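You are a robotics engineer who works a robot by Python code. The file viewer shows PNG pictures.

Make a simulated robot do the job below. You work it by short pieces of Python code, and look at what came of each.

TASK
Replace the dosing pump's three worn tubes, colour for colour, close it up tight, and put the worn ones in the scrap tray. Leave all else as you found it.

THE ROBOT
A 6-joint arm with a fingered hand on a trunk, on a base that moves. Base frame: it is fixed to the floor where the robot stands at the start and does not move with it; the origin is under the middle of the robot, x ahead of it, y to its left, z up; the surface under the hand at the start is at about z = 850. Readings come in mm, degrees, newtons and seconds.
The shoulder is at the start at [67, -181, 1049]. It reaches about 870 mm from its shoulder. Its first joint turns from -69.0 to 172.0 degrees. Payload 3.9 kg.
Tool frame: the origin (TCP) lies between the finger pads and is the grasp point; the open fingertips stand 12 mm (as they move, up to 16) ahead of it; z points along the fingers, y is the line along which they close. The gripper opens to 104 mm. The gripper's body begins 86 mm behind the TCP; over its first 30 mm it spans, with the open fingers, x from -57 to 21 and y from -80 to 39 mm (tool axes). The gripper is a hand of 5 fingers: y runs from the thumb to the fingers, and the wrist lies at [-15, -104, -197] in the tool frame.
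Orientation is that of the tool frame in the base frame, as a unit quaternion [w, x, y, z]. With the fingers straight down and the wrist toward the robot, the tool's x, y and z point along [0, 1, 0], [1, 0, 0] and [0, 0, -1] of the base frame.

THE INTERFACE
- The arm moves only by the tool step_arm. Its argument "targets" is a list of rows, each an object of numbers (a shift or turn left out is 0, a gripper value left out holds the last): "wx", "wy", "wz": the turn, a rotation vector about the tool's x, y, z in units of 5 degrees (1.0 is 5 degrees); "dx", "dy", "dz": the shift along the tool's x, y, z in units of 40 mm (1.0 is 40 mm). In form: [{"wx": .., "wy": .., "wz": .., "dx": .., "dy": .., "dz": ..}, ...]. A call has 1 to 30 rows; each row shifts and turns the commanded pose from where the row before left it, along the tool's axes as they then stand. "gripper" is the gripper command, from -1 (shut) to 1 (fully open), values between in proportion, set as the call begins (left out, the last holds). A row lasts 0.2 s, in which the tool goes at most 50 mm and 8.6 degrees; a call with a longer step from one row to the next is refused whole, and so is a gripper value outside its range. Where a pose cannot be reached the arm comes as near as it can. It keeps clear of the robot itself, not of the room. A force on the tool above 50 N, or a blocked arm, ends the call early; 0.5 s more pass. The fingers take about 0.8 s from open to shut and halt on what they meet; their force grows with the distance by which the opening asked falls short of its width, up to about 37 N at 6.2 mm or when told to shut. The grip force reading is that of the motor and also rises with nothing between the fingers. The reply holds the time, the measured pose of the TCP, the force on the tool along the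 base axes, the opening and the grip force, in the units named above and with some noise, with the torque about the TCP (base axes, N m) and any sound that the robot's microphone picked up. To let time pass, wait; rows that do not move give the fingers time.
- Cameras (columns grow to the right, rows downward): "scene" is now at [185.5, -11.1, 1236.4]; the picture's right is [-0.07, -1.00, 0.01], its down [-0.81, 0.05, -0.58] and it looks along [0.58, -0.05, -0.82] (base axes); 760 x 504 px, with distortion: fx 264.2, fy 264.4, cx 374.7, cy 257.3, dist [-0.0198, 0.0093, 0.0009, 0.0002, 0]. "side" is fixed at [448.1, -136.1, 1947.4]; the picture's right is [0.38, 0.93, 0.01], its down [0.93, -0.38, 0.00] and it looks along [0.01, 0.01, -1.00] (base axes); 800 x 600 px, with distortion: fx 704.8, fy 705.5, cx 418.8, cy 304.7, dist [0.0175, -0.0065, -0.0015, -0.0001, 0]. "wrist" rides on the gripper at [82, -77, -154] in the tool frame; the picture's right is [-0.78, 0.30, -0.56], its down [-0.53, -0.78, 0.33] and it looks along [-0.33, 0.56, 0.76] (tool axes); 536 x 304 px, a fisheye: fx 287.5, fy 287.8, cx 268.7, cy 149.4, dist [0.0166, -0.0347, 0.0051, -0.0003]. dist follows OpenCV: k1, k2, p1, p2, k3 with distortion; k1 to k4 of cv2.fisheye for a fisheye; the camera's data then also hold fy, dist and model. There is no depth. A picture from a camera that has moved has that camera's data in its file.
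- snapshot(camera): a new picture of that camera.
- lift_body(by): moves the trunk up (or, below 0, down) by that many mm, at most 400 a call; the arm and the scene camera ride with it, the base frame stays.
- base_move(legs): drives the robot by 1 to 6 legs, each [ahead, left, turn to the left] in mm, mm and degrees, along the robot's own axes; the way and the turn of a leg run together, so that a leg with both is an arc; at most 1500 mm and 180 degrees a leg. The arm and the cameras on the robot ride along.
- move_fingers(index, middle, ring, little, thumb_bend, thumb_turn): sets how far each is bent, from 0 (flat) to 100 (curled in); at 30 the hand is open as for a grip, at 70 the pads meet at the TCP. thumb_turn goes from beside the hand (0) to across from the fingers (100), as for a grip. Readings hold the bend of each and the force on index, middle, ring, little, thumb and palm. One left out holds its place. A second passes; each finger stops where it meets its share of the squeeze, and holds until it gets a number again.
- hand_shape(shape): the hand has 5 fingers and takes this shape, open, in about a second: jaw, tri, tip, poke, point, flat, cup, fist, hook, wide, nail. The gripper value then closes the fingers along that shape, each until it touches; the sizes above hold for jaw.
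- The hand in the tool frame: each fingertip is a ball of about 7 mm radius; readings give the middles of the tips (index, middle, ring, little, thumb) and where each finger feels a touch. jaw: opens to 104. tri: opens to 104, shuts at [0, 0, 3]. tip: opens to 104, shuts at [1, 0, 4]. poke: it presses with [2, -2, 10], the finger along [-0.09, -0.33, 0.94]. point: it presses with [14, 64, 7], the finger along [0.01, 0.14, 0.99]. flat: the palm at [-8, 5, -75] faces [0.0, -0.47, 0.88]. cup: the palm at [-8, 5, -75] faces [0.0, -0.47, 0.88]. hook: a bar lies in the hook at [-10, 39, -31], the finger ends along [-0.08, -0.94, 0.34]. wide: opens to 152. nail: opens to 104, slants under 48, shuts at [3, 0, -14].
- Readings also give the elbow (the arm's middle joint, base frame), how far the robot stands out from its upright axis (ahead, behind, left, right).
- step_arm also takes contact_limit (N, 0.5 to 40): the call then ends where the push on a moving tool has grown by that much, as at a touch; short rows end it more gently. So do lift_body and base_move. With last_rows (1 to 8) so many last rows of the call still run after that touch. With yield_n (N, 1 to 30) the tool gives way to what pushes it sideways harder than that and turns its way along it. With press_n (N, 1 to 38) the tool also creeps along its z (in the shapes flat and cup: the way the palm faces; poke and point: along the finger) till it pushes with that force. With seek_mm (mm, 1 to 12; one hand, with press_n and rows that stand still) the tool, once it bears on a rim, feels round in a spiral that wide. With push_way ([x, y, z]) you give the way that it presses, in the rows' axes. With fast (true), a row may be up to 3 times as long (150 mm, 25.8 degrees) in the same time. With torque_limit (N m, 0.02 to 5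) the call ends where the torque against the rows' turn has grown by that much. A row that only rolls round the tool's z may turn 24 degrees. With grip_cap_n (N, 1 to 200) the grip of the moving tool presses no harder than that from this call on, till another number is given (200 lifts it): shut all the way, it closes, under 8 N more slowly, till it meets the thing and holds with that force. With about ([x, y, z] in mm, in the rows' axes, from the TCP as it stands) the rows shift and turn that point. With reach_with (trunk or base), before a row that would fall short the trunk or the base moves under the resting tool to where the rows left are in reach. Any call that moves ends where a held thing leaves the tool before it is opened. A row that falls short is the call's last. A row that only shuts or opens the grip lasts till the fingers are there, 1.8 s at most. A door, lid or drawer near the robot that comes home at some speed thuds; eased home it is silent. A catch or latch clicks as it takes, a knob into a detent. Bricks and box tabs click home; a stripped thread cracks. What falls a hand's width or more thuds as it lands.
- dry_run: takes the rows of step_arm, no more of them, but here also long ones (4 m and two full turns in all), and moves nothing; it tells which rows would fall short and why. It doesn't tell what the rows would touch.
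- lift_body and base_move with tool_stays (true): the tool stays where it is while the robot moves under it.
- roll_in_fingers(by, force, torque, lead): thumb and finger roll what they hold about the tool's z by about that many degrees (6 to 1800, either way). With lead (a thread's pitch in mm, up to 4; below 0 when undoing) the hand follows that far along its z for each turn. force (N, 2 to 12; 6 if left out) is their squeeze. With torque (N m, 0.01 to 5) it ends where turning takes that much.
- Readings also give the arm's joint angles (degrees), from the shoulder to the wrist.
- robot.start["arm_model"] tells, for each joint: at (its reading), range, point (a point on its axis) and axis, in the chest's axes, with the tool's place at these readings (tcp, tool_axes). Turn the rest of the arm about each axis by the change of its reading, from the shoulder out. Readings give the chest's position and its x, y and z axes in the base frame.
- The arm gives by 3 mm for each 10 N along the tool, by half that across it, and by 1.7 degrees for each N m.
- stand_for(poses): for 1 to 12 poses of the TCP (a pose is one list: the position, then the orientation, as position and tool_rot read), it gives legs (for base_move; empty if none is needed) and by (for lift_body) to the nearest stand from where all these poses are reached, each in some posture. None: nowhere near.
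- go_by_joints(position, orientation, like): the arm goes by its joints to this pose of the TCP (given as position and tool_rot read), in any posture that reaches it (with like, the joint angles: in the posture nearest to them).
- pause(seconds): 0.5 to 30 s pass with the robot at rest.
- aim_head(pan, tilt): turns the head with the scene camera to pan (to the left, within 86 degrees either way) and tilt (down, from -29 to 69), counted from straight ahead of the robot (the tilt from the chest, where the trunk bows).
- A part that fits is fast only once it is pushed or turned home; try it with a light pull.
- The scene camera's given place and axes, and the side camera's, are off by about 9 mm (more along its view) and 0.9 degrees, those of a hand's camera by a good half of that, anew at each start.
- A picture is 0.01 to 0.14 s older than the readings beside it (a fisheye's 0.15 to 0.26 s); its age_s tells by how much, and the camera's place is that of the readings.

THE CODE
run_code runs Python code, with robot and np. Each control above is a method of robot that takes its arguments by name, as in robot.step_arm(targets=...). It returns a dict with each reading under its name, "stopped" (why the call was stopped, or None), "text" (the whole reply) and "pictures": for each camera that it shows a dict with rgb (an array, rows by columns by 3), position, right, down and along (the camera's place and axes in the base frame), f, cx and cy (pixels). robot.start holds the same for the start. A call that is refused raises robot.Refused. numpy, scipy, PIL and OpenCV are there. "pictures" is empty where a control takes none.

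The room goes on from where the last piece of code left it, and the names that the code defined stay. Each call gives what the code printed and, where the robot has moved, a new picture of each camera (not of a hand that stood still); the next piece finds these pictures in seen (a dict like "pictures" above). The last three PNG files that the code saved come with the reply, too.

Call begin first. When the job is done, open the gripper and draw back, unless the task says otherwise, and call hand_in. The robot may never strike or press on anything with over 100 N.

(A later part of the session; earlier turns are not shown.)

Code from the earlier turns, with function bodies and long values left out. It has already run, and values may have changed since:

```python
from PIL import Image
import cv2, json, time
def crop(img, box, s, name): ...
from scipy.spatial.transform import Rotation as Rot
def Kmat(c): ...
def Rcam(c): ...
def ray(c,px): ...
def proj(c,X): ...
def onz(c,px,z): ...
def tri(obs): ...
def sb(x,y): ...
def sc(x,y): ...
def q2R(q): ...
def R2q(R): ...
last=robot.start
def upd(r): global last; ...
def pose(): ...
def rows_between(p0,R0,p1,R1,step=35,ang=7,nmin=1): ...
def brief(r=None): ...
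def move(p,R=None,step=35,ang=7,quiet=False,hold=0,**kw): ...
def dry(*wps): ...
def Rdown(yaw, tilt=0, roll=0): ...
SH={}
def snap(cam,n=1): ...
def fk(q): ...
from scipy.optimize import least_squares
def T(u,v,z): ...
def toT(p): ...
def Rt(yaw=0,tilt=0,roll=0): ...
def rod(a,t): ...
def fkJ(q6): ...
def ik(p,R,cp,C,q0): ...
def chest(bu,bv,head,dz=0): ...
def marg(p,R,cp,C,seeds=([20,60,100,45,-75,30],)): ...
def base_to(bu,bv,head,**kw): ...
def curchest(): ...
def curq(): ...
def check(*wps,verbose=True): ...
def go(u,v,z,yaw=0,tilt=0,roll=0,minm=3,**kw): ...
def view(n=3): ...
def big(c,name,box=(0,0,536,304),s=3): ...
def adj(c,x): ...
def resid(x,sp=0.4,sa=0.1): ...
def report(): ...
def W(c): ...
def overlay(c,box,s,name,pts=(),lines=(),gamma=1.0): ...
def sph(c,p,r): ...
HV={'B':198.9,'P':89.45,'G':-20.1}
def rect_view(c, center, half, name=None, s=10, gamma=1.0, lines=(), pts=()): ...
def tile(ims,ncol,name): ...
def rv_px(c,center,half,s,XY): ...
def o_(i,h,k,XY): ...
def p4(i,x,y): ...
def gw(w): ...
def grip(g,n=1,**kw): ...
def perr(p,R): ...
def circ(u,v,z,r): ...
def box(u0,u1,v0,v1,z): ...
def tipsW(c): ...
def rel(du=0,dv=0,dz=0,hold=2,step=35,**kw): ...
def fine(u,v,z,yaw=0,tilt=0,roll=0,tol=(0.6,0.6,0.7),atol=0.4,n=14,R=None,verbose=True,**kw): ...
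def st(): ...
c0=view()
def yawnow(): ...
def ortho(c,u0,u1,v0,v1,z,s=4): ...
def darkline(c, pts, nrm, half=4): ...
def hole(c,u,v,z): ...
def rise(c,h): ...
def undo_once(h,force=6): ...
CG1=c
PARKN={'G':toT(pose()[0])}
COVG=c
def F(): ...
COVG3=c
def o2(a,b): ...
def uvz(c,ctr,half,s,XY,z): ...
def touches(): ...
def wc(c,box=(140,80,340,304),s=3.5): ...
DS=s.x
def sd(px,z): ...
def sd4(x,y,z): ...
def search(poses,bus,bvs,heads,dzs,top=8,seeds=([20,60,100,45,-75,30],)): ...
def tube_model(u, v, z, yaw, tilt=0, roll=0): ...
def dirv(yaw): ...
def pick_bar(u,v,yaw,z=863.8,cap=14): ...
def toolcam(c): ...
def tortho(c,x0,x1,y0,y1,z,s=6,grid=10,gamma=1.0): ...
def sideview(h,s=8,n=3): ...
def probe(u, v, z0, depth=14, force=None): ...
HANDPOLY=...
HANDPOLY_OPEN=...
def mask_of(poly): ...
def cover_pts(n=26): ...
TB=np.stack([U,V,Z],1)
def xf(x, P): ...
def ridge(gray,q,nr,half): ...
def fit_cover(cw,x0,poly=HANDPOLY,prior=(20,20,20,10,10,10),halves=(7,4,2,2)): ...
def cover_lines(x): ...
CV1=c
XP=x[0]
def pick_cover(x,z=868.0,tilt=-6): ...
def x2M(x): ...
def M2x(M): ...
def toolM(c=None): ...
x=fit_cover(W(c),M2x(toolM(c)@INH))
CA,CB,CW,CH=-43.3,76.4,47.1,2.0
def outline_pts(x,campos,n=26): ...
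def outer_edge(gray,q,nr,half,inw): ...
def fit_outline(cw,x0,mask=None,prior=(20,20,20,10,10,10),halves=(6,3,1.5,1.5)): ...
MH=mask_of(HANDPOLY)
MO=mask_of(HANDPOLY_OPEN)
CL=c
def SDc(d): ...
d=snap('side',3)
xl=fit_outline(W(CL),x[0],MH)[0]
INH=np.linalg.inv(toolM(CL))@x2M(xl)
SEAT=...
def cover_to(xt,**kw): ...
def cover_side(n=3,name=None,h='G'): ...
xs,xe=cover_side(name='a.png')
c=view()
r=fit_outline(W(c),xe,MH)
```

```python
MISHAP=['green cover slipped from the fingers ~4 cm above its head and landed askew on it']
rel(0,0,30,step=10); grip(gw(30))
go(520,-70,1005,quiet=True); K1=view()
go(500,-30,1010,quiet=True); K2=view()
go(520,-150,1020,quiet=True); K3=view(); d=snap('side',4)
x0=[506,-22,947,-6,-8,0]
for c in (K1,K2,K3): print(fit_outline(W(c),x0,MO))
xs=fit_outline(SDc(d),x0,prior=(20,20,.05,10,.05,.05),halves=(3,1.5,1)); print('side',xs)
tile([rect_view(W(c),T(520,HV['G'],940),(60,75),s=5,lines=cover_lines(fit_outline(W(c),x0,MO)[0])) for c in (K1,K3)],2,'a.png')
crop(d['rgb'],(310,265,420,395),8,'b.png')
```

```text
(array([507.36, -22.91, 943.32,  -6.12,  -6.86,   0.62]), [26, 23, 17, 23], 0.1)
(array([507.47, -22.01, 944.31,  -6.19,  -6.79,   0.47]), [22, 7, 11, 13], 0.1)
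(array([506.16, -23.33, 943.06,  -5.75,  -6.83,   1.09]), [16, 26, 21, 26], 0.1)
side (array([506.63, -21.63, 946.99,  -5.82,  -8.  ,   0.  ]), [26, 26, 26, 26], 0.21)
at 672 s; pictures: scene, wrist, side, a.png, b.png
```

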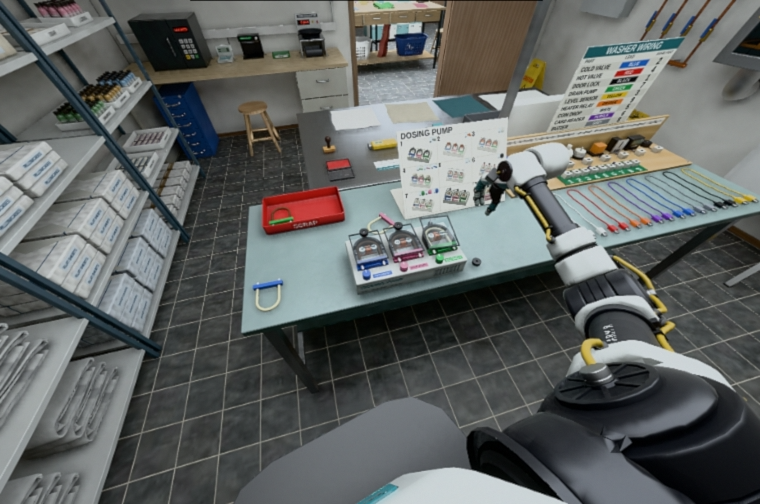

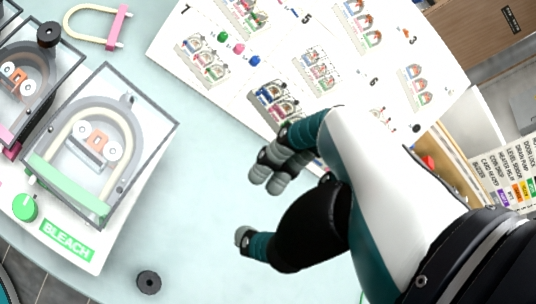

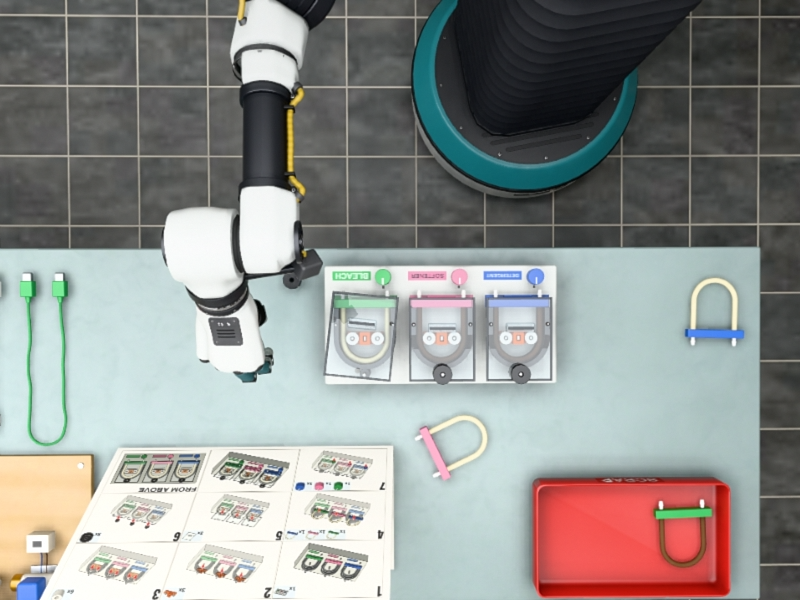

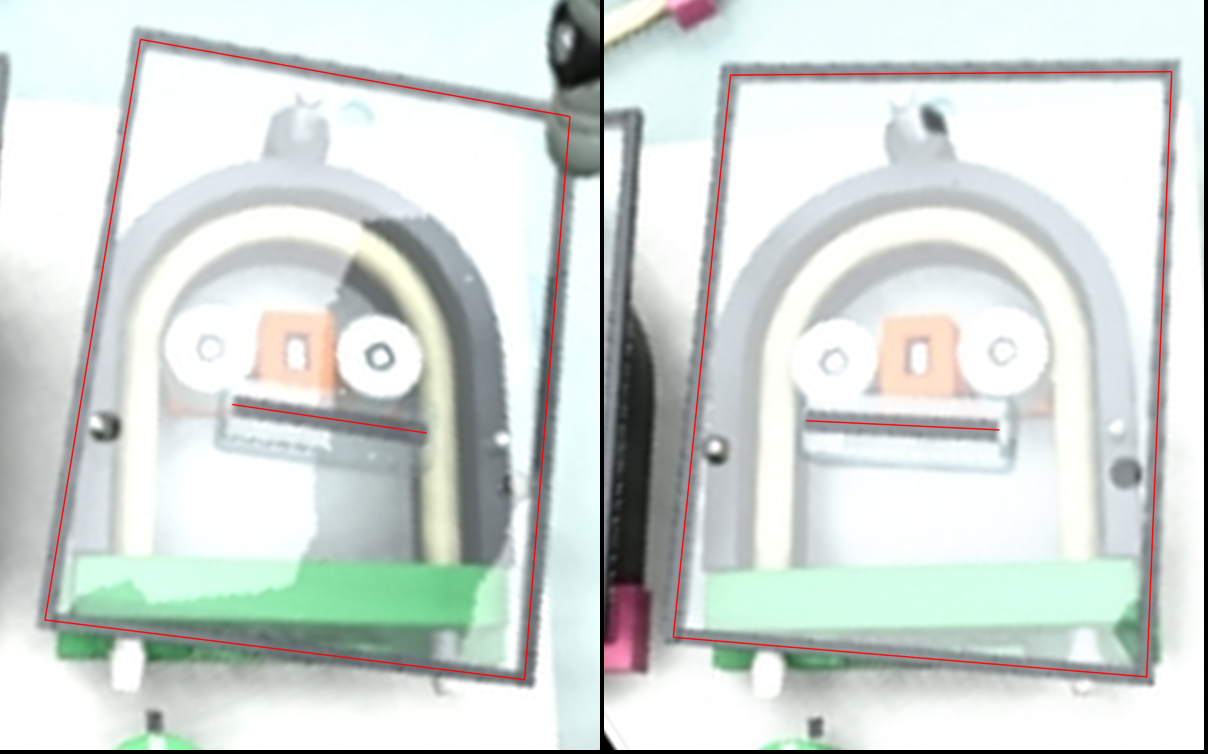

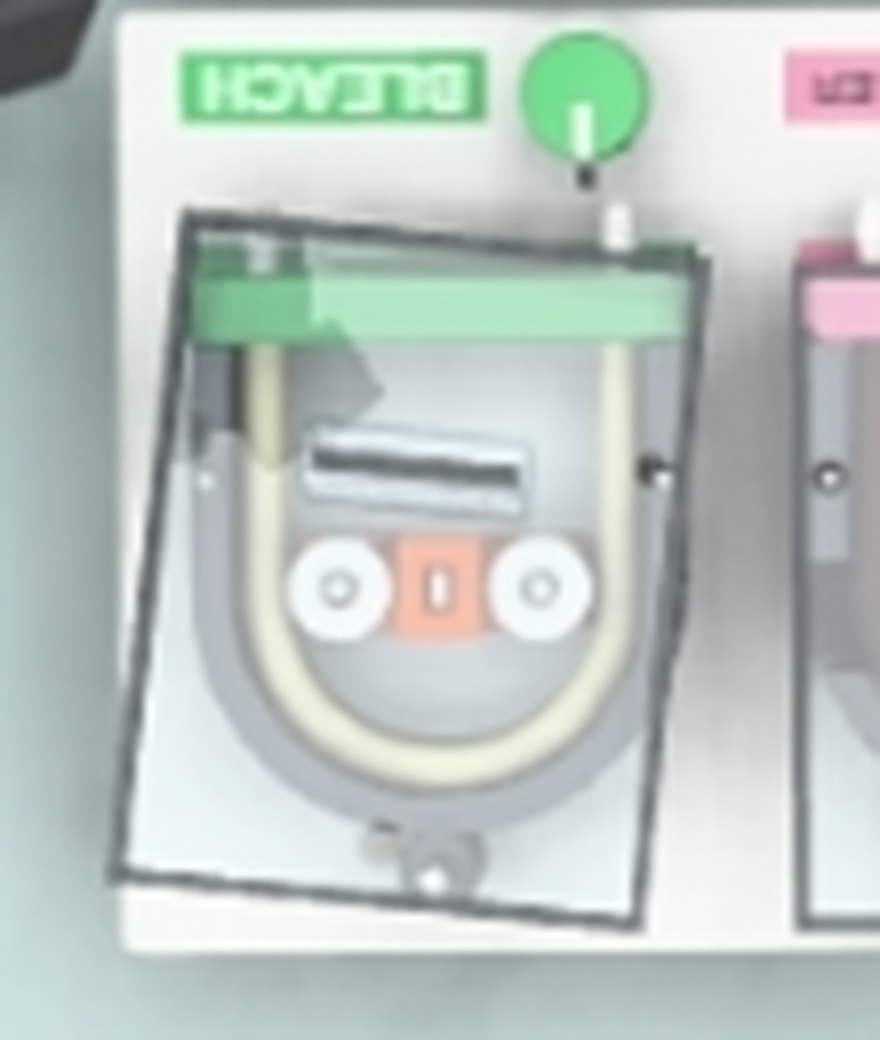

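```python
_upd=upd
def upd(r):
    global last
    last=r
    if r.get('stopped') and 'left the tool' in r['stopped']: raise RuntimeError(r['stopped'])
    return r
def grasp_pose(x,h):
    M=x2M(x); R=M[:3,:3]; Rg=np.stack([R[:,1],R[:,0],-R[:,2]],1); return toT(M[:3,3]+R@np.array([0.6,0,h])),Rg
def stripe(c):
    # place of the rib's dark stripe in the tool frame picture (y in mm at tool z=0)
    im=tortho(c,-4,14,-9,9,0,s=10).astype(np.float32).mean(2); g=im[:,10:90].mean(1); k=cv2.GaussianBlur(g[:,None],(1,0),0,sigmaY=8).ravel().argmin(); return round(9-(k+.5)/10,2)
def pick_cover2(x,h=15.3,cap=14):
    grip(gw(30))
    p,Rg=grasp_pose(x,50); move(T(*p),Rg,quiet=True)
    p,Rg=grasp_pose(x,32); fine(*p,R=Rg,tol=(1,1,1.5),n=6,verbose=False)
    p,Rg=grasp_pose(x,h); fine(*p,R=Rg,contact_limit=2.5,tol=(0.8,0.8,0.6),n=8); st()
    grip(-1,5,grip_cap_n=cap); st(); touches()
XK=np.array([506.9,-22.3,943.6,-6.0,-7.2,0.6])
go(508,-40,1010,quiet=True)
pick_cover2(XK)
G0=view(); xg=fit_outline(W(G0),XK,MH,prior=(3,3,1,3,1,1)); print(xg,stripe(G0)); INH=np.linalg.inv(toolM(G0))@x2M(np.r_[xg[0][:2],XK[2]+0.5,xg[0][3],XK[4:]])
rel(0,0,8,step=4); st()
G1=view(); print(stripe(G1)); upd(robot.pause(seconds=3)); st(); G2=view(); print(stripe(G2))
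tile([wc(c,(150,90,320,300),3) for c in (G0,G1,G2)],3,'a.png')
```

```text
t 683.9 p [459.9, -210.2, 958.6] F [0.1, 1.0, 1.9] T [-0.03, 0.02, -0.03] w 30.3 ff 0.0 [0.1, 1.4, 0.0, 0.1, 0.0, 0.1] stop: stopped in row 3: the force on the tool changed by as much as was asked; the commanded pose now lies on the row's line, as far along as the tool got
fine 3 at [505.15 -22.61 958.6 ] err [0.41 0.29 0.25] [-0.06  0.16  0.17] F [-0.21 -0.05  3.66] stopped in row 3: the force on the tool changed by as much as was asked; the commanded pose now lies on the row's line, as far along as the tool got
at [505.15 -22.61 958.6 ] F [-0.21 -0.05  3.66] T [-0.04  0.01 -0.03] w 30.3 ff 0.0 [0.1, 1.4, 0.0, 0.1, 0.0, 0.1] idx [ 9.  22.2  4.1] th [ -0.1 -22.9   2.7] stop stopped in row 3: the force on the tool changed by as much as was asked; the commanded pose now lies on the row's line, as far along as the tool got ['touch: [-, [-12.5, 20.7, 12.8], -, -, -]']
at [505.   -22.24 958.5 ] F [-0.29  0.13  0.73] T [-0.03 -0.03  0.  ] w 8.8 ff 14.3 [5.6, 7.5, 0.0, 0.0, 13.3, 0.0] idx [ 7.8 11.6  4.3] th [  0.6 -12.4   2.1] stop None ['touch: [[8.5, 7.2, 4.0], [-9.8, 6.5, 5.4], -, -, [-0.5, -7.1, 3.0]]']
['touch: [[8.5, 7.2, 4.0], [-9.8, 6.5, 5.4], -, -, [-0.5, -7.1, 3.0]]'] [[7.8, 11.6, 4.3], [-9.6, 11.3, 4.2], [0.6, -12.4, 2.1]]
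(array([507.74, -22.56, 941.53,  -6.79, -12.2 ,  -5.95]), [20, 2, 10, 12], 0.35) 0.05
at [506.01 -23.13 966.2 ] F [ 0.01 -0.2  -0.57] T [ 0.01  0.02 -0.01] w 8.6 ff 14.1 [6.3, 6.5, 0.0, 0.1, 13.2, 0.0] idx [ 7.8 11.6  4.3] th [  0.6 -12.4   2.1] stop None ['touch: [[8.7, 7.3, 4.3], [-9.6, 6.9, 4.0], -, -, [-0.1, -6.7, 3.4]]']
0.55
at [506.05 -23.22 966.2 ] F [ 0.02 -0.12 -0.52] T [ 0.01 -0.02  0.  ] w 8.7 ff 13.9 [5.7, 7.6, 0.0, 0.0, 13.5, 0.0] idx [ 7.8 11.6  4.3] th [  0.6 -12.4   2.1] stop None ['touch: [[7.5, 6.8, 3.7], [-8.7, 7.2, 3.4], -, -, [-0.1, -7.5, 2.7]]']
0.35
at 691 s; pictures: scene, wrist, side, a.png
```

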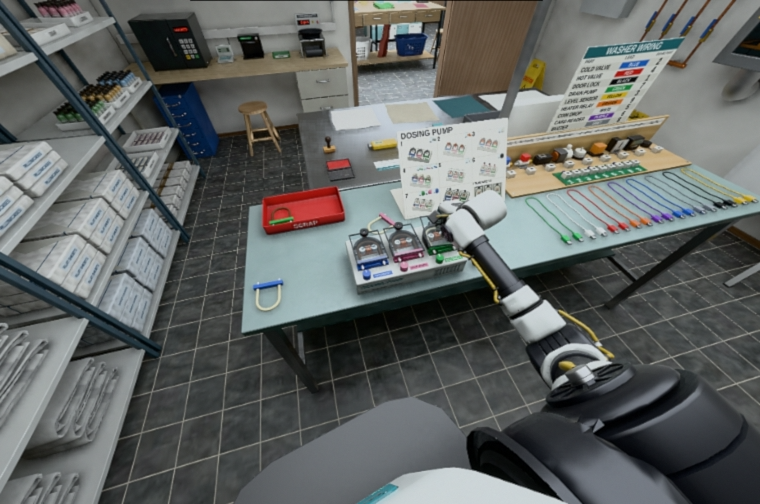

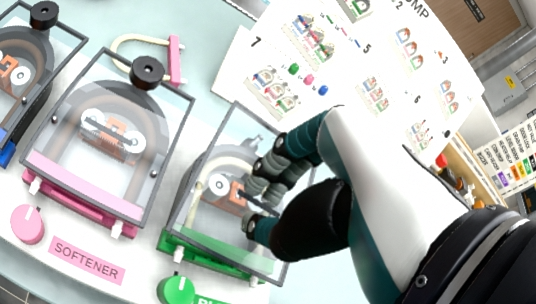

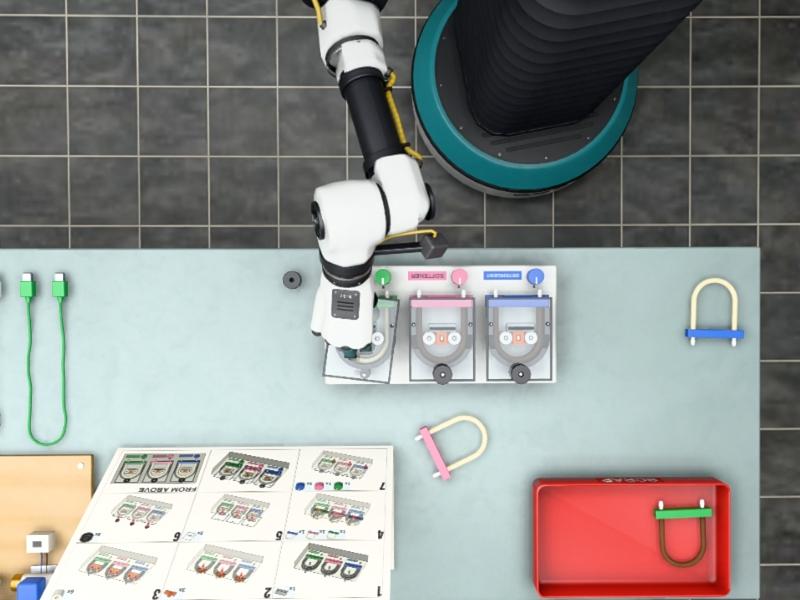

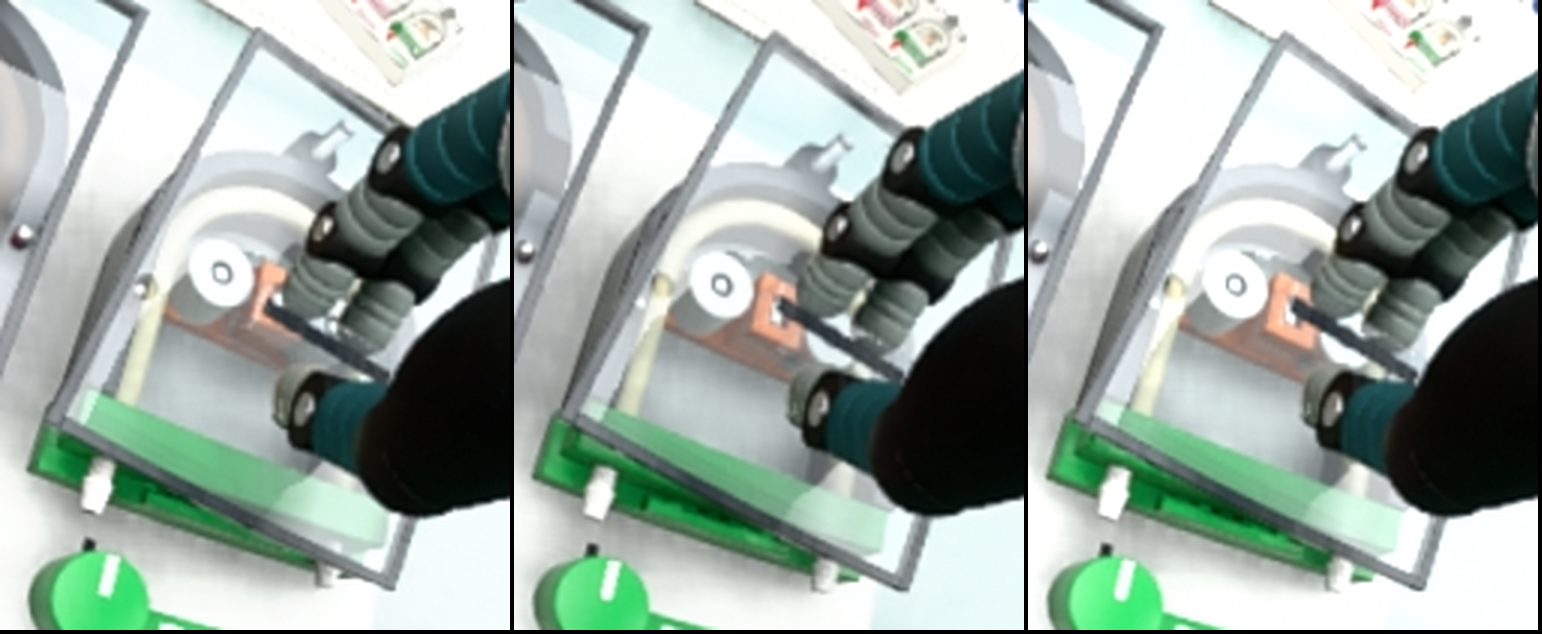

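```python
INH=np.linalg.inv(toolM(G0))@x2M(np.array([506.9,-22.3,944.1,-6.8,-6.5,0.6]))
cover_to([512.3,-19.9,958.5,-0.16,0,0],tol=(0.7,0.7,1),n=6,contact_limit=3); st()
def cover_servo(h,z,n=4,tol=0.5):
    global INH
    for i in range(n):
        xs,xe=cover_side(2,'a.png',h); xm=xe.copy(); xm[[0,1,3]]=xs[[0,1,3]]; INH=np.linalg.inv(toolM())@x2M(xm)
        e=SEAT[h]-xs; hole=np.array([e[0],e[1]+np.radians(e[3])*65]); print('err',e[[0,1,3]],'at stud',hole)
        if np.abs(hole).max()<tol+0.1 and abs(e[3])<0.7 and abs(e[1])<tol+0.3: return True
        cover_to([SEAT[h][0],SEAT[h][1],z,SEAT[h][3],0,0],tol=(0.45,0.45,1.2),atol=0.35,n=6,contact_limit=3,verbose=False)
    return False
print(cover_servo('G',957)); st(); c=view(1); print(stripe(c)); tile([wc(c,(150,90,320,300),4)],1,'b.png')
```

```text
fine 5 at [512.39 -19.69 973.  ] err [-0.25 -0.18  0.01] [ 0.11 -0.29 -0.11] F [-0.15  0.26  0.  ] None
at [512.39 -19.69 973.  ] F [-0.15  0.26  0.  ] T [ 0.02 -0.01  0.02] w 8.7 ff 13.8 [5.3, 6.9, 0.0, 0.0, 12.4, 0.1] idx [ 7.8 11.6  4.3] th [ -0.8 -12.5   3.3] stop None ['touch: [[9.1, 6.6, 4.6], [-9.2, 7.6, 4.2], -, -, [-0.6, -6.7, 2.8]]']
side (array([511.35, -18.23, 958.49,  -0.2 ,   0.28,  -0.12]), [26, 16, 12, 26], 0.07) kin [512.47 -19.75 958.49  -0.05   0.28  -0.12]
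err [ 0.89 -1.68  0.04] at stud [ 0.89 -1.64]
side (array([511.66, -19.78, 956.98,  -0.16,   0.03,  -0.15]), [17, 17, 11, 26], 0.12) kin [512.14 -20.32 956.98  -0.2    0.03  -0.15]
err [ 0.58 -0.13 -0.01] at stud [ 0.58 -0.14]
True
at [513.12 -21.77 971.5 ] F [ 0.11  0.13 -0.55] T [0.   0.02 0.  ] w 8.7 ff 14.2 [5.2, 6.9, 0.0, 0.0, 12.3, 0.1] idx [ 7.8 11.6  4.3] th [ -0.8 -12.5   3.3] stop None ['touch: [[7.6, 6.7, 4.2], [-9.0, 6.9, 5.1], -, -, [-1.3, -6.7, 2.9]]']
0.05
at 699 s; pictures: scene, wrist, side, a.png, b.png
```

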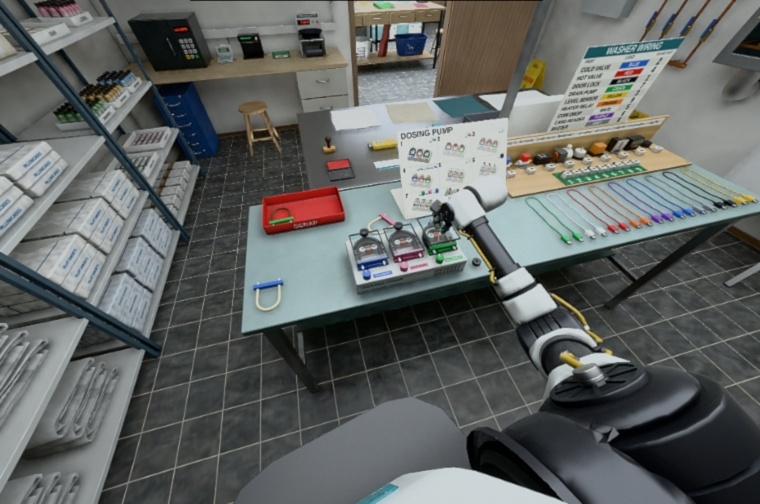

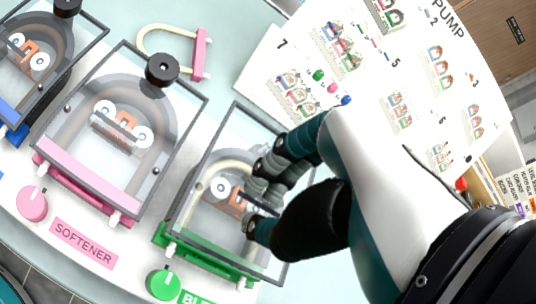

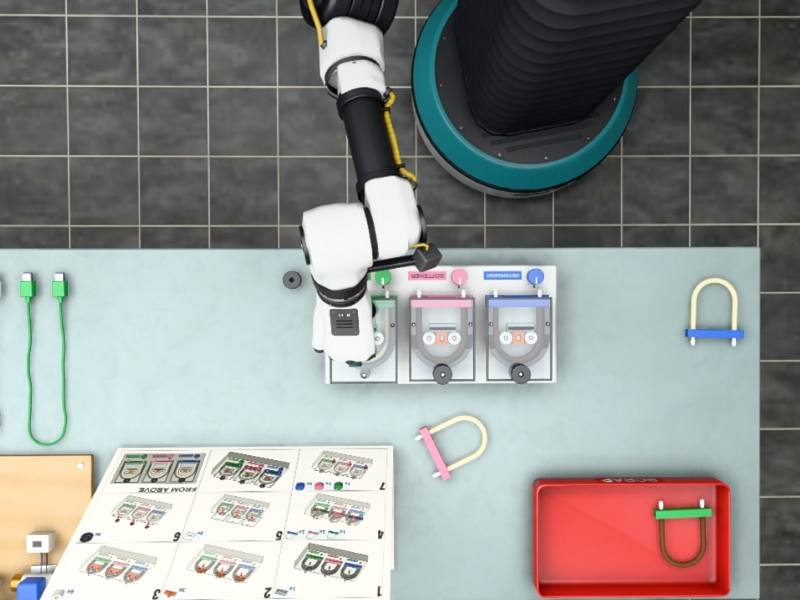

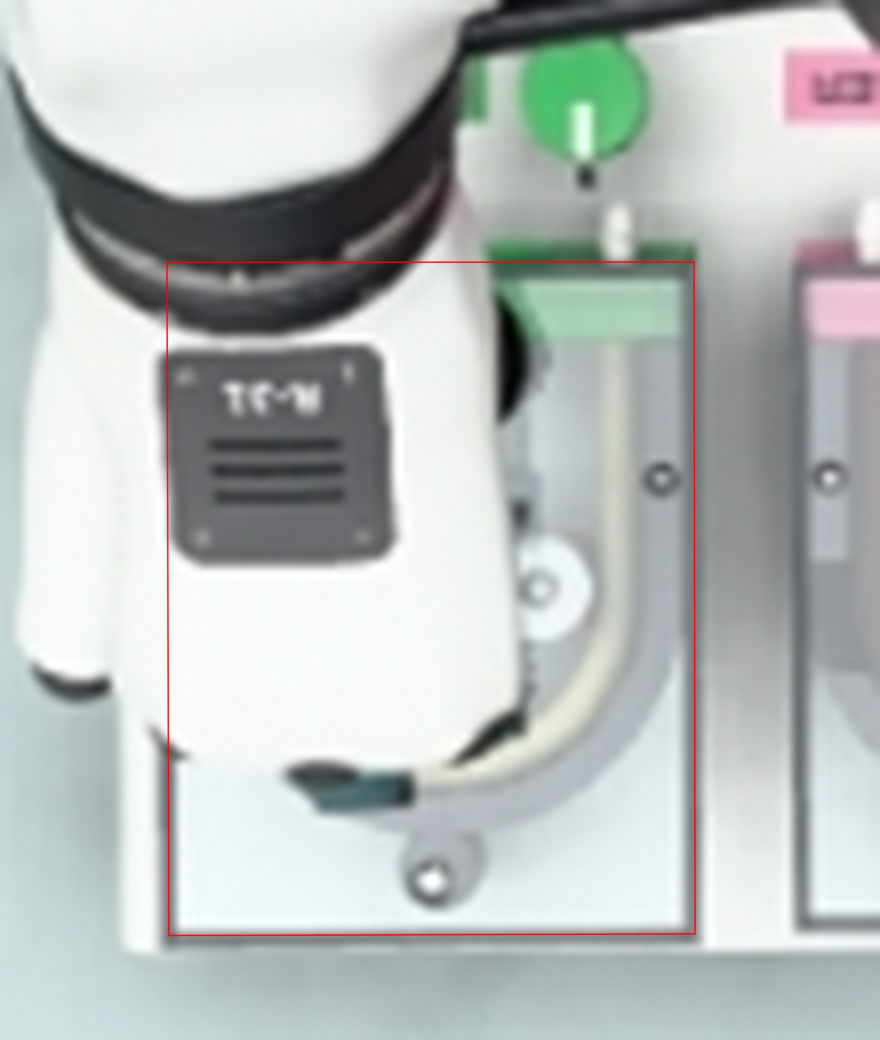

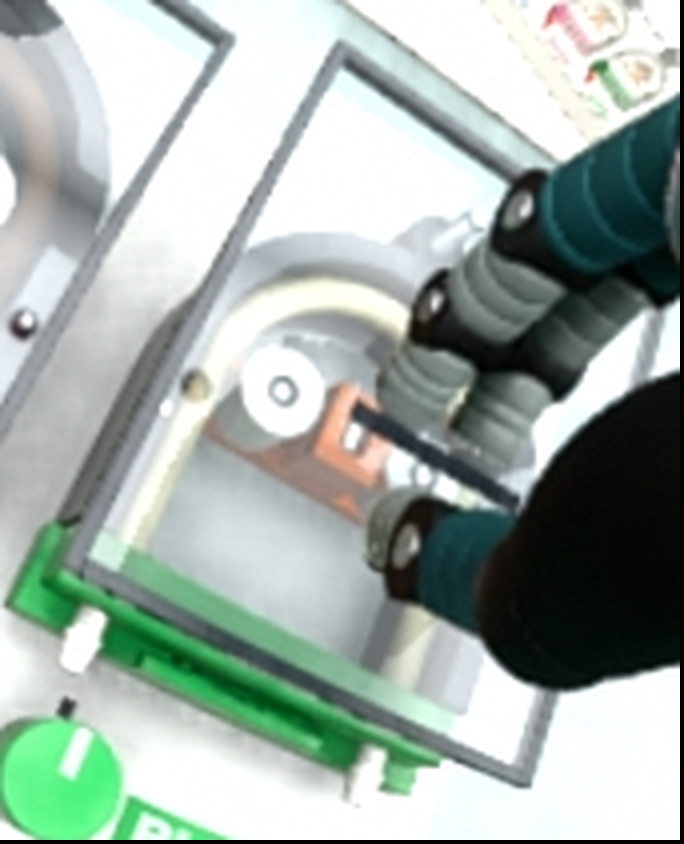

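```python
r=rel(0.3,0,-10,step=1,contact_limit=2.5); st()
if not r['stopped']:
    xs,xe=cover_side(2); print(SEAT['G']-xs)
    r=rel(0,0,-12,step=1,contact_limit=3); st()
upd(robot.pause(seconds=0.5)); st()
xs,xe=cover_side(2,'a.png'); print(SEAT['G']-xs); c=view(1); print(stripe(c)); tile([wc(c,(150,90,320,300),4),wc(COVG,(150,90,320,300),4)],2,'b.png')
```

```text
at [513.24 -20.21 964.  ] F [ 0.25  0.05 -0.22] T [0.01 0.02 0.  ] w 9.2 ff 14.2 [5.9, 6.7, 0.0, 0.0, 13.6, 0.0] idx [ 8.1 11.3  2.5] th [ -0.8 -12.5   3.3] stop None ['touch: [[8.1, 6.7, 3.1], [-8.9, 6.5, 4.0], -, -, [0.0, -8.0, 2.9]]']
side (array([512.63, -19.76, 949.48,   0.08,   0.03,  -0.15]), [23, 17, 13, 26], 0.15) kin [511.78 -18.22 949.48  -0.16   0.03  -0.15]
[ -0.4   -0.15 -11.97  -0.24  -0.04   0.14]
at [513.64 -21.99 953.4 ] F [-0.06  0.95 -0.2 ] T [0.01 0.05 0.03] w 9.5 ff 13.9 [5.8, 6.8, 0.1, 0.1, 14.4, 0.1] idx [ 8.1 11.3  2.5] th [ -0.8 -12.5   3.3] stop stopped in row 12: the force on the tool changed by as much as was asked; the commanded pose now lies on the row's line, as far along as the tool got ['touch: [[7.6, 7.2, 3.5], [-9.7, 7.4, 3.5], -, -, [-0.4, -8.0, 4.1]]']
at [513.64 -21.99 953.4 ] F [ 0.04 -0.51  0.35] T [ 0.04  0.06 -0.02] w 9.5 ff 13.7 [5.9, 6.8, 0.1, 0.1, 14.6, 0.1] idx [ 8.1 11.3  2.5] th [ -0.8 -12.5   3.3] stop None ['touch: [[7.3, 7.5, 2.8], [-9.1, 7.5, 3.7], -, -, [-0.4, -7.6, 3.5]]']
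side (array([512.81, -19.67, 938.89,   0.33,   0.06,   0.02]), [26, 16, 10, 26], 0.08) kin [512.17 -19.96 938.89  -0.15   0.06   0.01]
[-0.57 -0.24 -1.38 -0.49 -0.07 -0.02]
-0.25
at 706 s; pictures: scene, wrist, side, a.png, b.png
```

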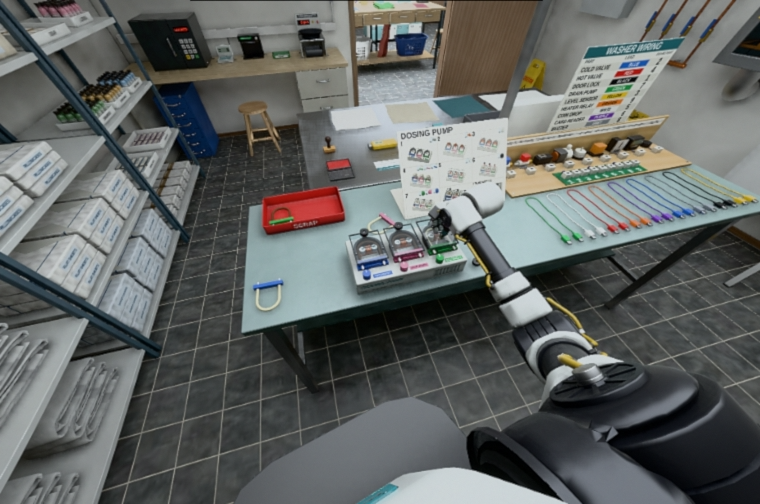

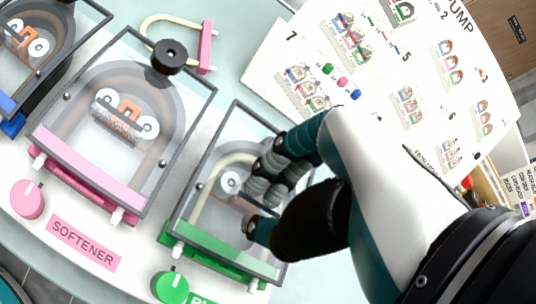

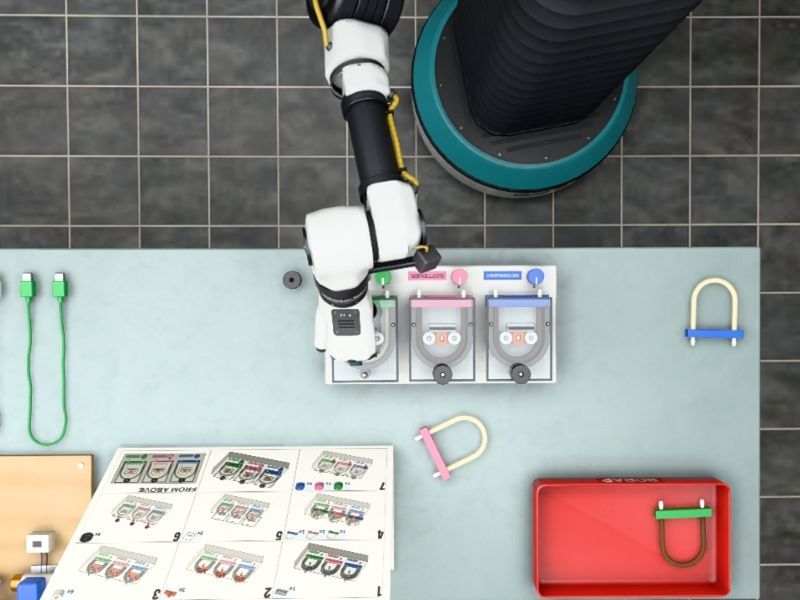

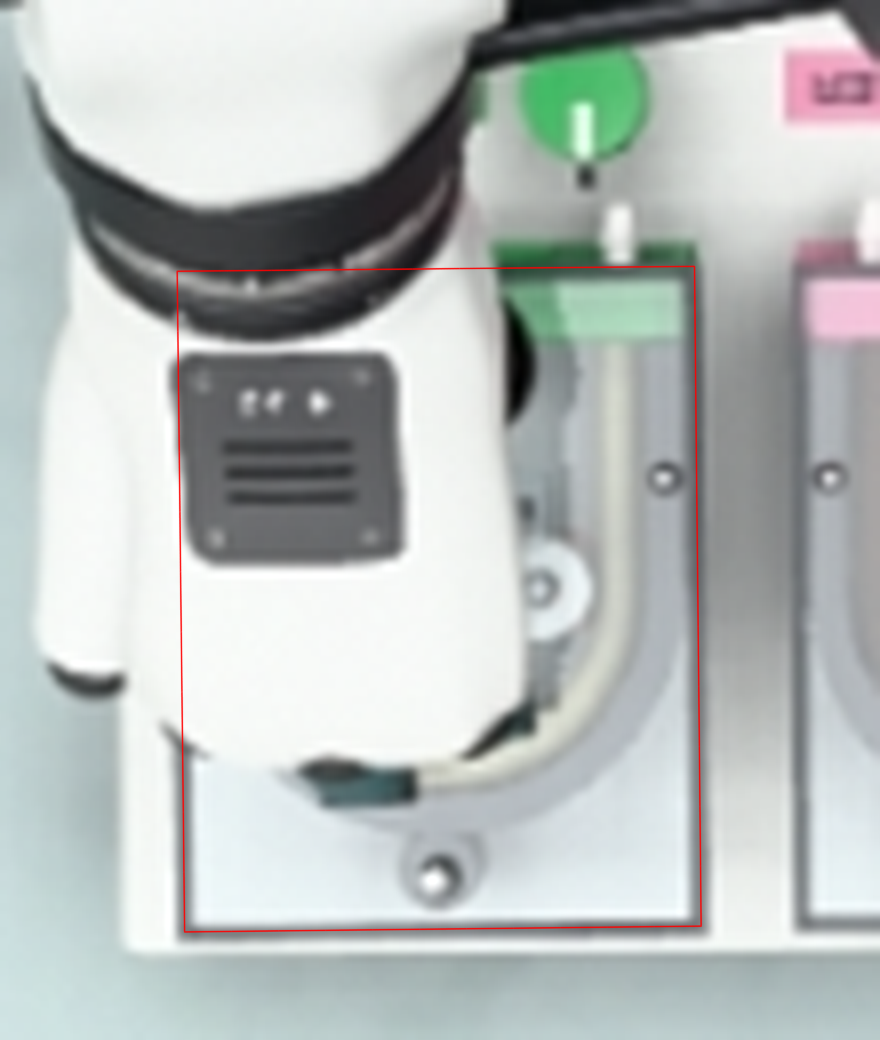

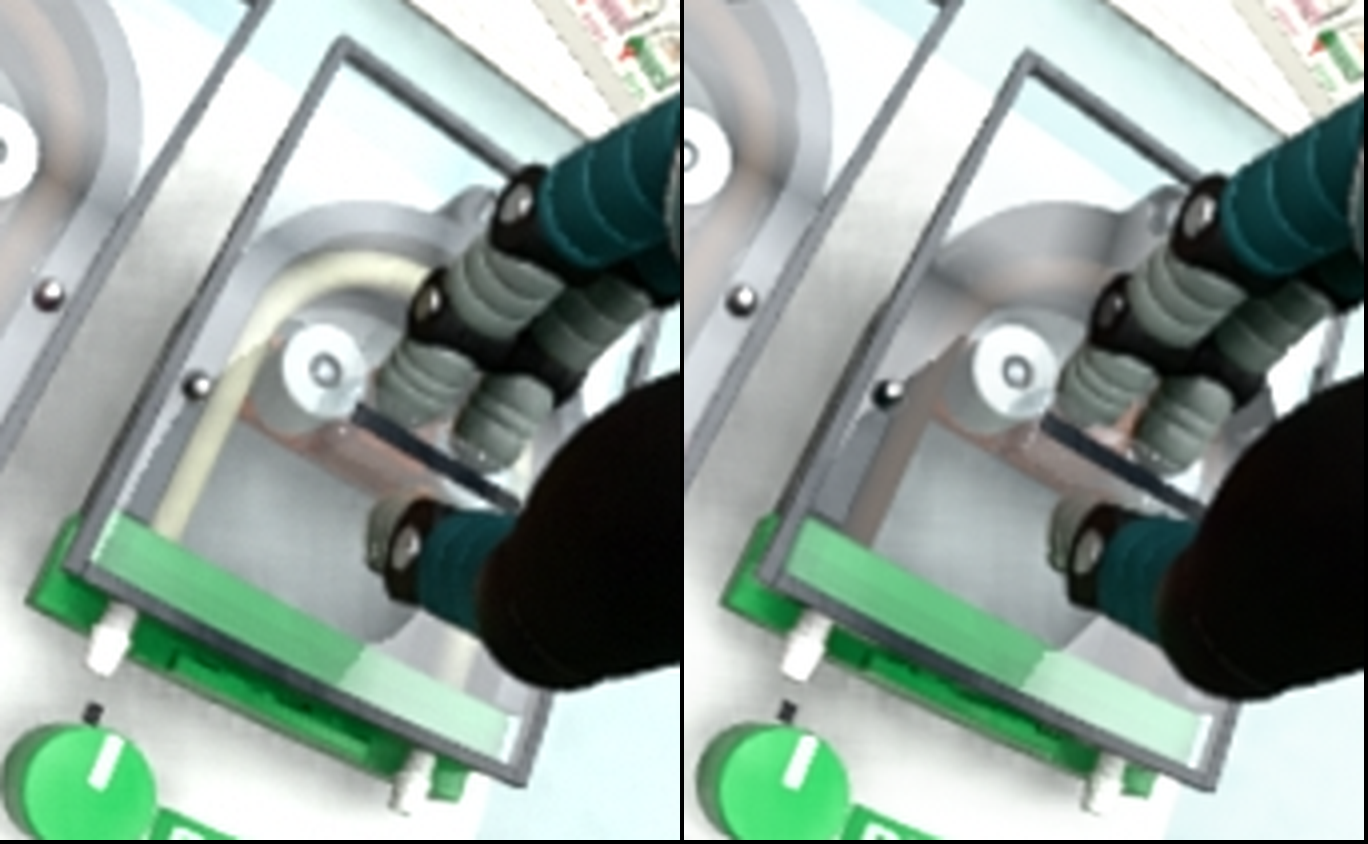

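```python
def press_home(f=3.5,n=5):
    for i in range(n):
        rel(0,0,-0.8,hold=3)
        if F()[2]>f: break
    st()
press_home()
rel(0,0,0.8); grip(gw(30),2); st()
rel(0,0,30,step=8)
go(520,-120,1005,quiet=True); K1=view(); d=snap('side',3)
print('G',fit_outline(W(K1),SEAT['G'],MO)); print('P',fit_outline(W(K1),SEAT['P'],MO)); print('side',fit_outline(SDc(d),SEAT['G'],prior=(20,20,.05,10,.05,.05),halves=(2,1.5,1))[0]-SEAT['G'])
tile([rect_view(W(K1),T(520,HV['G'],940),(58,72),s=7,lines=[]),np.array(Image.fromarray(d['rgb']).crop((320,265,420,395)).resize((770,1001),Image.LANCZOS))],2,'a.png')
```

```text
at [513.58 -22.12 952.9 ] F [ 0.31 -0.74  4.93] T [ 0.03  0.2  -0.02] w 9.6 ff 13.6 [6.2, 7.3, 0.0, 0.0, 19.7, 0.1] idx [ 8.5 11.9  2.6] th [ -0.8 -12.5   3.3] stop None ['touch: [[8.7, 6.0, 3.1], [-8.3, 7.1, 4.1], -, -, [0.5, -10.3, 6.6]]']
at [513.66 -21.77 953.2 ] F [ 0.11 -0.08  0.13] T [-0.03 -0.02  0.03] w 28.3 ff 0.0 [0.0, 0.1, 0.0, 0.0, 0.3, 0.0] idx [ 8.7 20.5  3.7] th [ -0.3 -22.9   3.1] stop None []
G (array([512.91, -19.96, 937.06,   0.32,   0.98,   0.04]), [19, 26, 4, 26], 0.07)
P (array([512.9 ,  90.  , 935.44,  -0.05,  -0.29,   0.11]), [12, 14, 4, 21], 0.09)
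side [ 0.25  0.38  0.    0.66 -0.    0.  ]
at 715 s; pictures: scene, wrist, side, a.png
```

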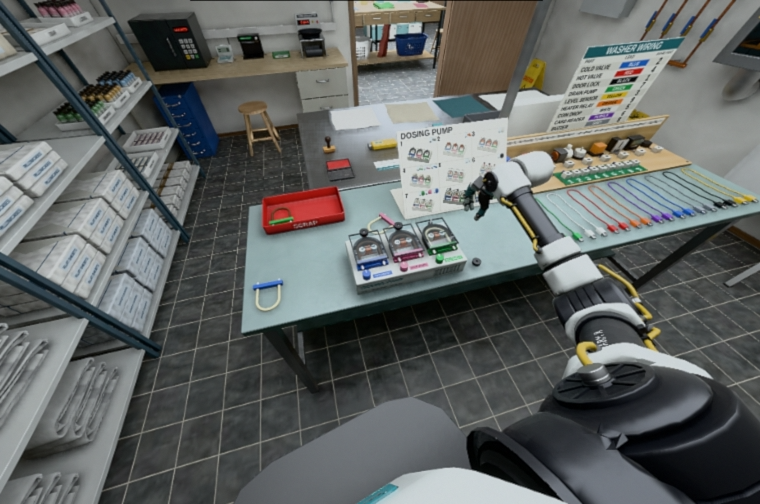

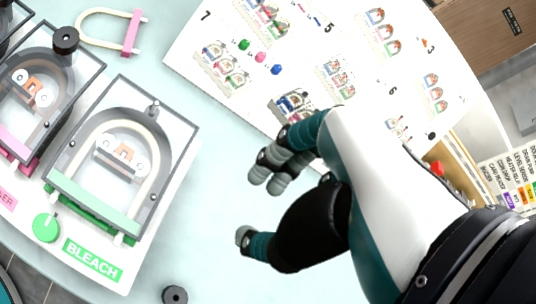

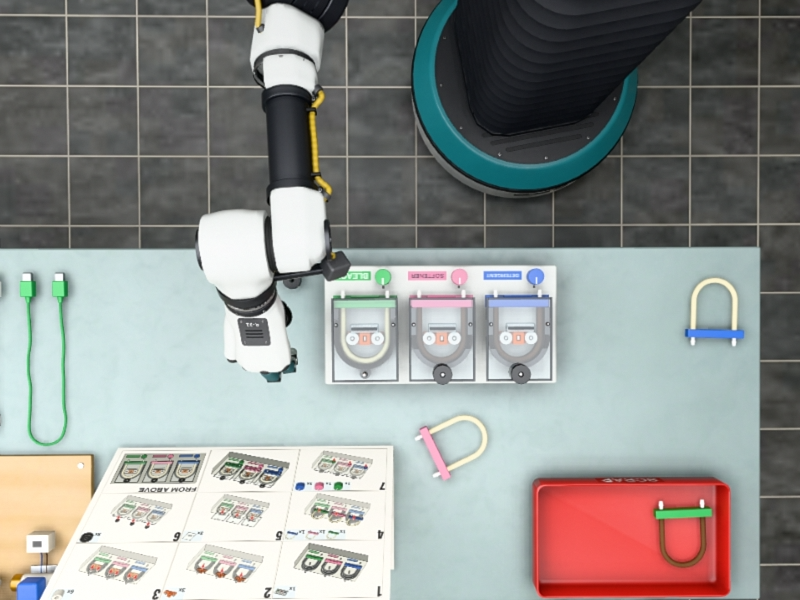

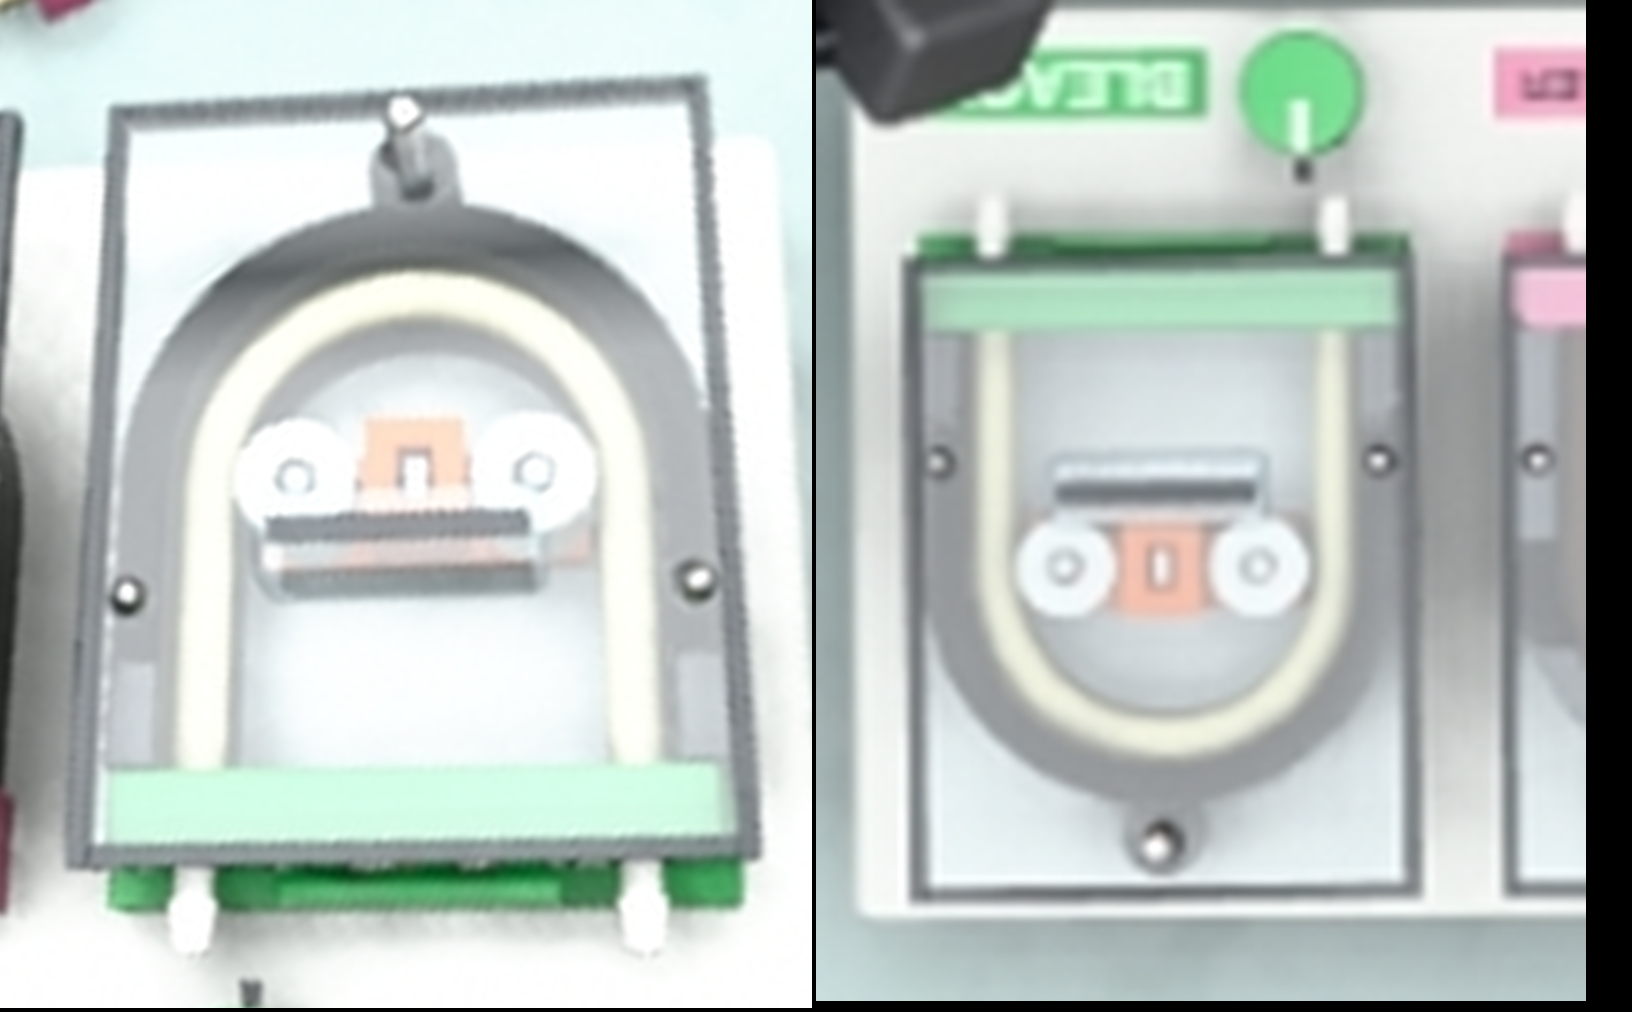

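```python
upd(robot.hand_shape(shape='tip')); grip(gw(42))
def find_nut(u,v,ztop=864.2):
    go(u+15,v-25,900,quiet=True); c=view(); a=hole(W(c),u,v,ztop)
    go(u,v,885,quiet=True); c2=view(); b=hole(W(c2),u,v,ztop); print('nut',np.round(a,2),np.round(b,2)); return (np.array(a)+np.array(b))/2
def pick_nut(q,z=863.0):
    fine(q[0]+0.3,q[1],875,tol=(1,1,1.5),n=5,verbose=False)
    fine(q[0]+0.3,q[1],z,contact_limit=2.5,tol=(0.7,0.5,0.7),n=10); st()
    grip(-1,5,grip_cap_n=8); st(); touches()
    c=view(); rel(0,0,20,step=5); st(); c2=view(); return c,c2
def nut_inhand(c,zt=-1.3):
    im=tortho(c,-8,8,-8,8,zt,s=10).astype(np.float32).mean(2); im=cv2.GaussianBlur(im,(0,0),3)
    m=(im<(im.min()+np.median(im))/2).astype(np.uint8); n,lab,stt,cen=cv2.connectedComponentsWithStats(m); k=1+stt[1:,4].argmax()
    M=cv2.moments(cv2.convexHull(np.argwhere(lab==k)[:,::-1].astype(np.int32))); return np.round([8-(M['m10']/M['m00']+.5)/10,8-(M['m01']/M['m00']+.5)/10],2)
q=find_nut(*PARKN['G'][:2])
N0,N1=pick_nut(q)
print(nut_inhand(N0),nut_inhand(N1),'on stud at first:',nut_inhand(c0,-0.5),'after undoing',nut_inhand(CG1))
tile([tortho(c,-25,25,-25,25,-1.3,s=10,gamma=0.6) for c in (c0,N0,N1)],3,'a.png')
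```

```text
nut [ 440.26 -134.45] [ 441.25 -134.63]
fine 9 at [ 442.42 -134.02  862.4 ] err [-1.37 -0.51  0.6 ] [-0.16 -0.03  0.17] F [ 0.14  0.09 -0.24] None
at [ 442.42 -134.02  862.4 ] F [ 0.14  0.09 -0.24] T [ 0.   -0.01  0.  ] w 43.1 ff 0.0 [0.0, 0.0, 0.0, 0.1, 0.0, 0.1] idx [ 1.5 28.7  3.8] th [ -0.6 -29.4   2.5] stop None []
at [ 442.11 -134.04  862.5 ] F [ 0.17 -0.12  0.19] T [-0.    0.01 -0.03] w 22.7 ff 8.7 [7.1, 0.0, 0.0, 0.1, 7.1, 0.0] idx [ 1.3 15.7  4. ] th [  0.1 -19.9   3. ] stop None ['touch: [[0.9, 12.1, 4.2], -, -, -, [0.3, -13.7, 2.9]]']
['touch: [[0.9, 12.1, 4.2], -, -, -, [0.3, -13.7, 2.9]]'] [[1.3, 15.7, 4.0], [-9.1, -3.1, -57.2], [0.1, -19.9, 3.0]]
at [ 439.88 -133.87  883.7 ] F [-0.2   0.38 -0.07] T [-0.01 -0.01 -0.01] w 22.7 ff 8.2 [7.4, 0.1, 0.1, 0.0, 7.4, 0.1] idx [ 1.3 15.7  4. ] th [  0.7 -19.5   2. ] stop None ['touch: [[1.4, 11.7, 3.2], -, -, -, [1.0, -14.0, 2.9]]']
[-1.83 -1.37] [-1.57 -1.32] on stud at first: [-1.39 -0.42] after undoing [-0.6  -0.93]
at 737 s; pictures: scene, wrist, side, a.png
```

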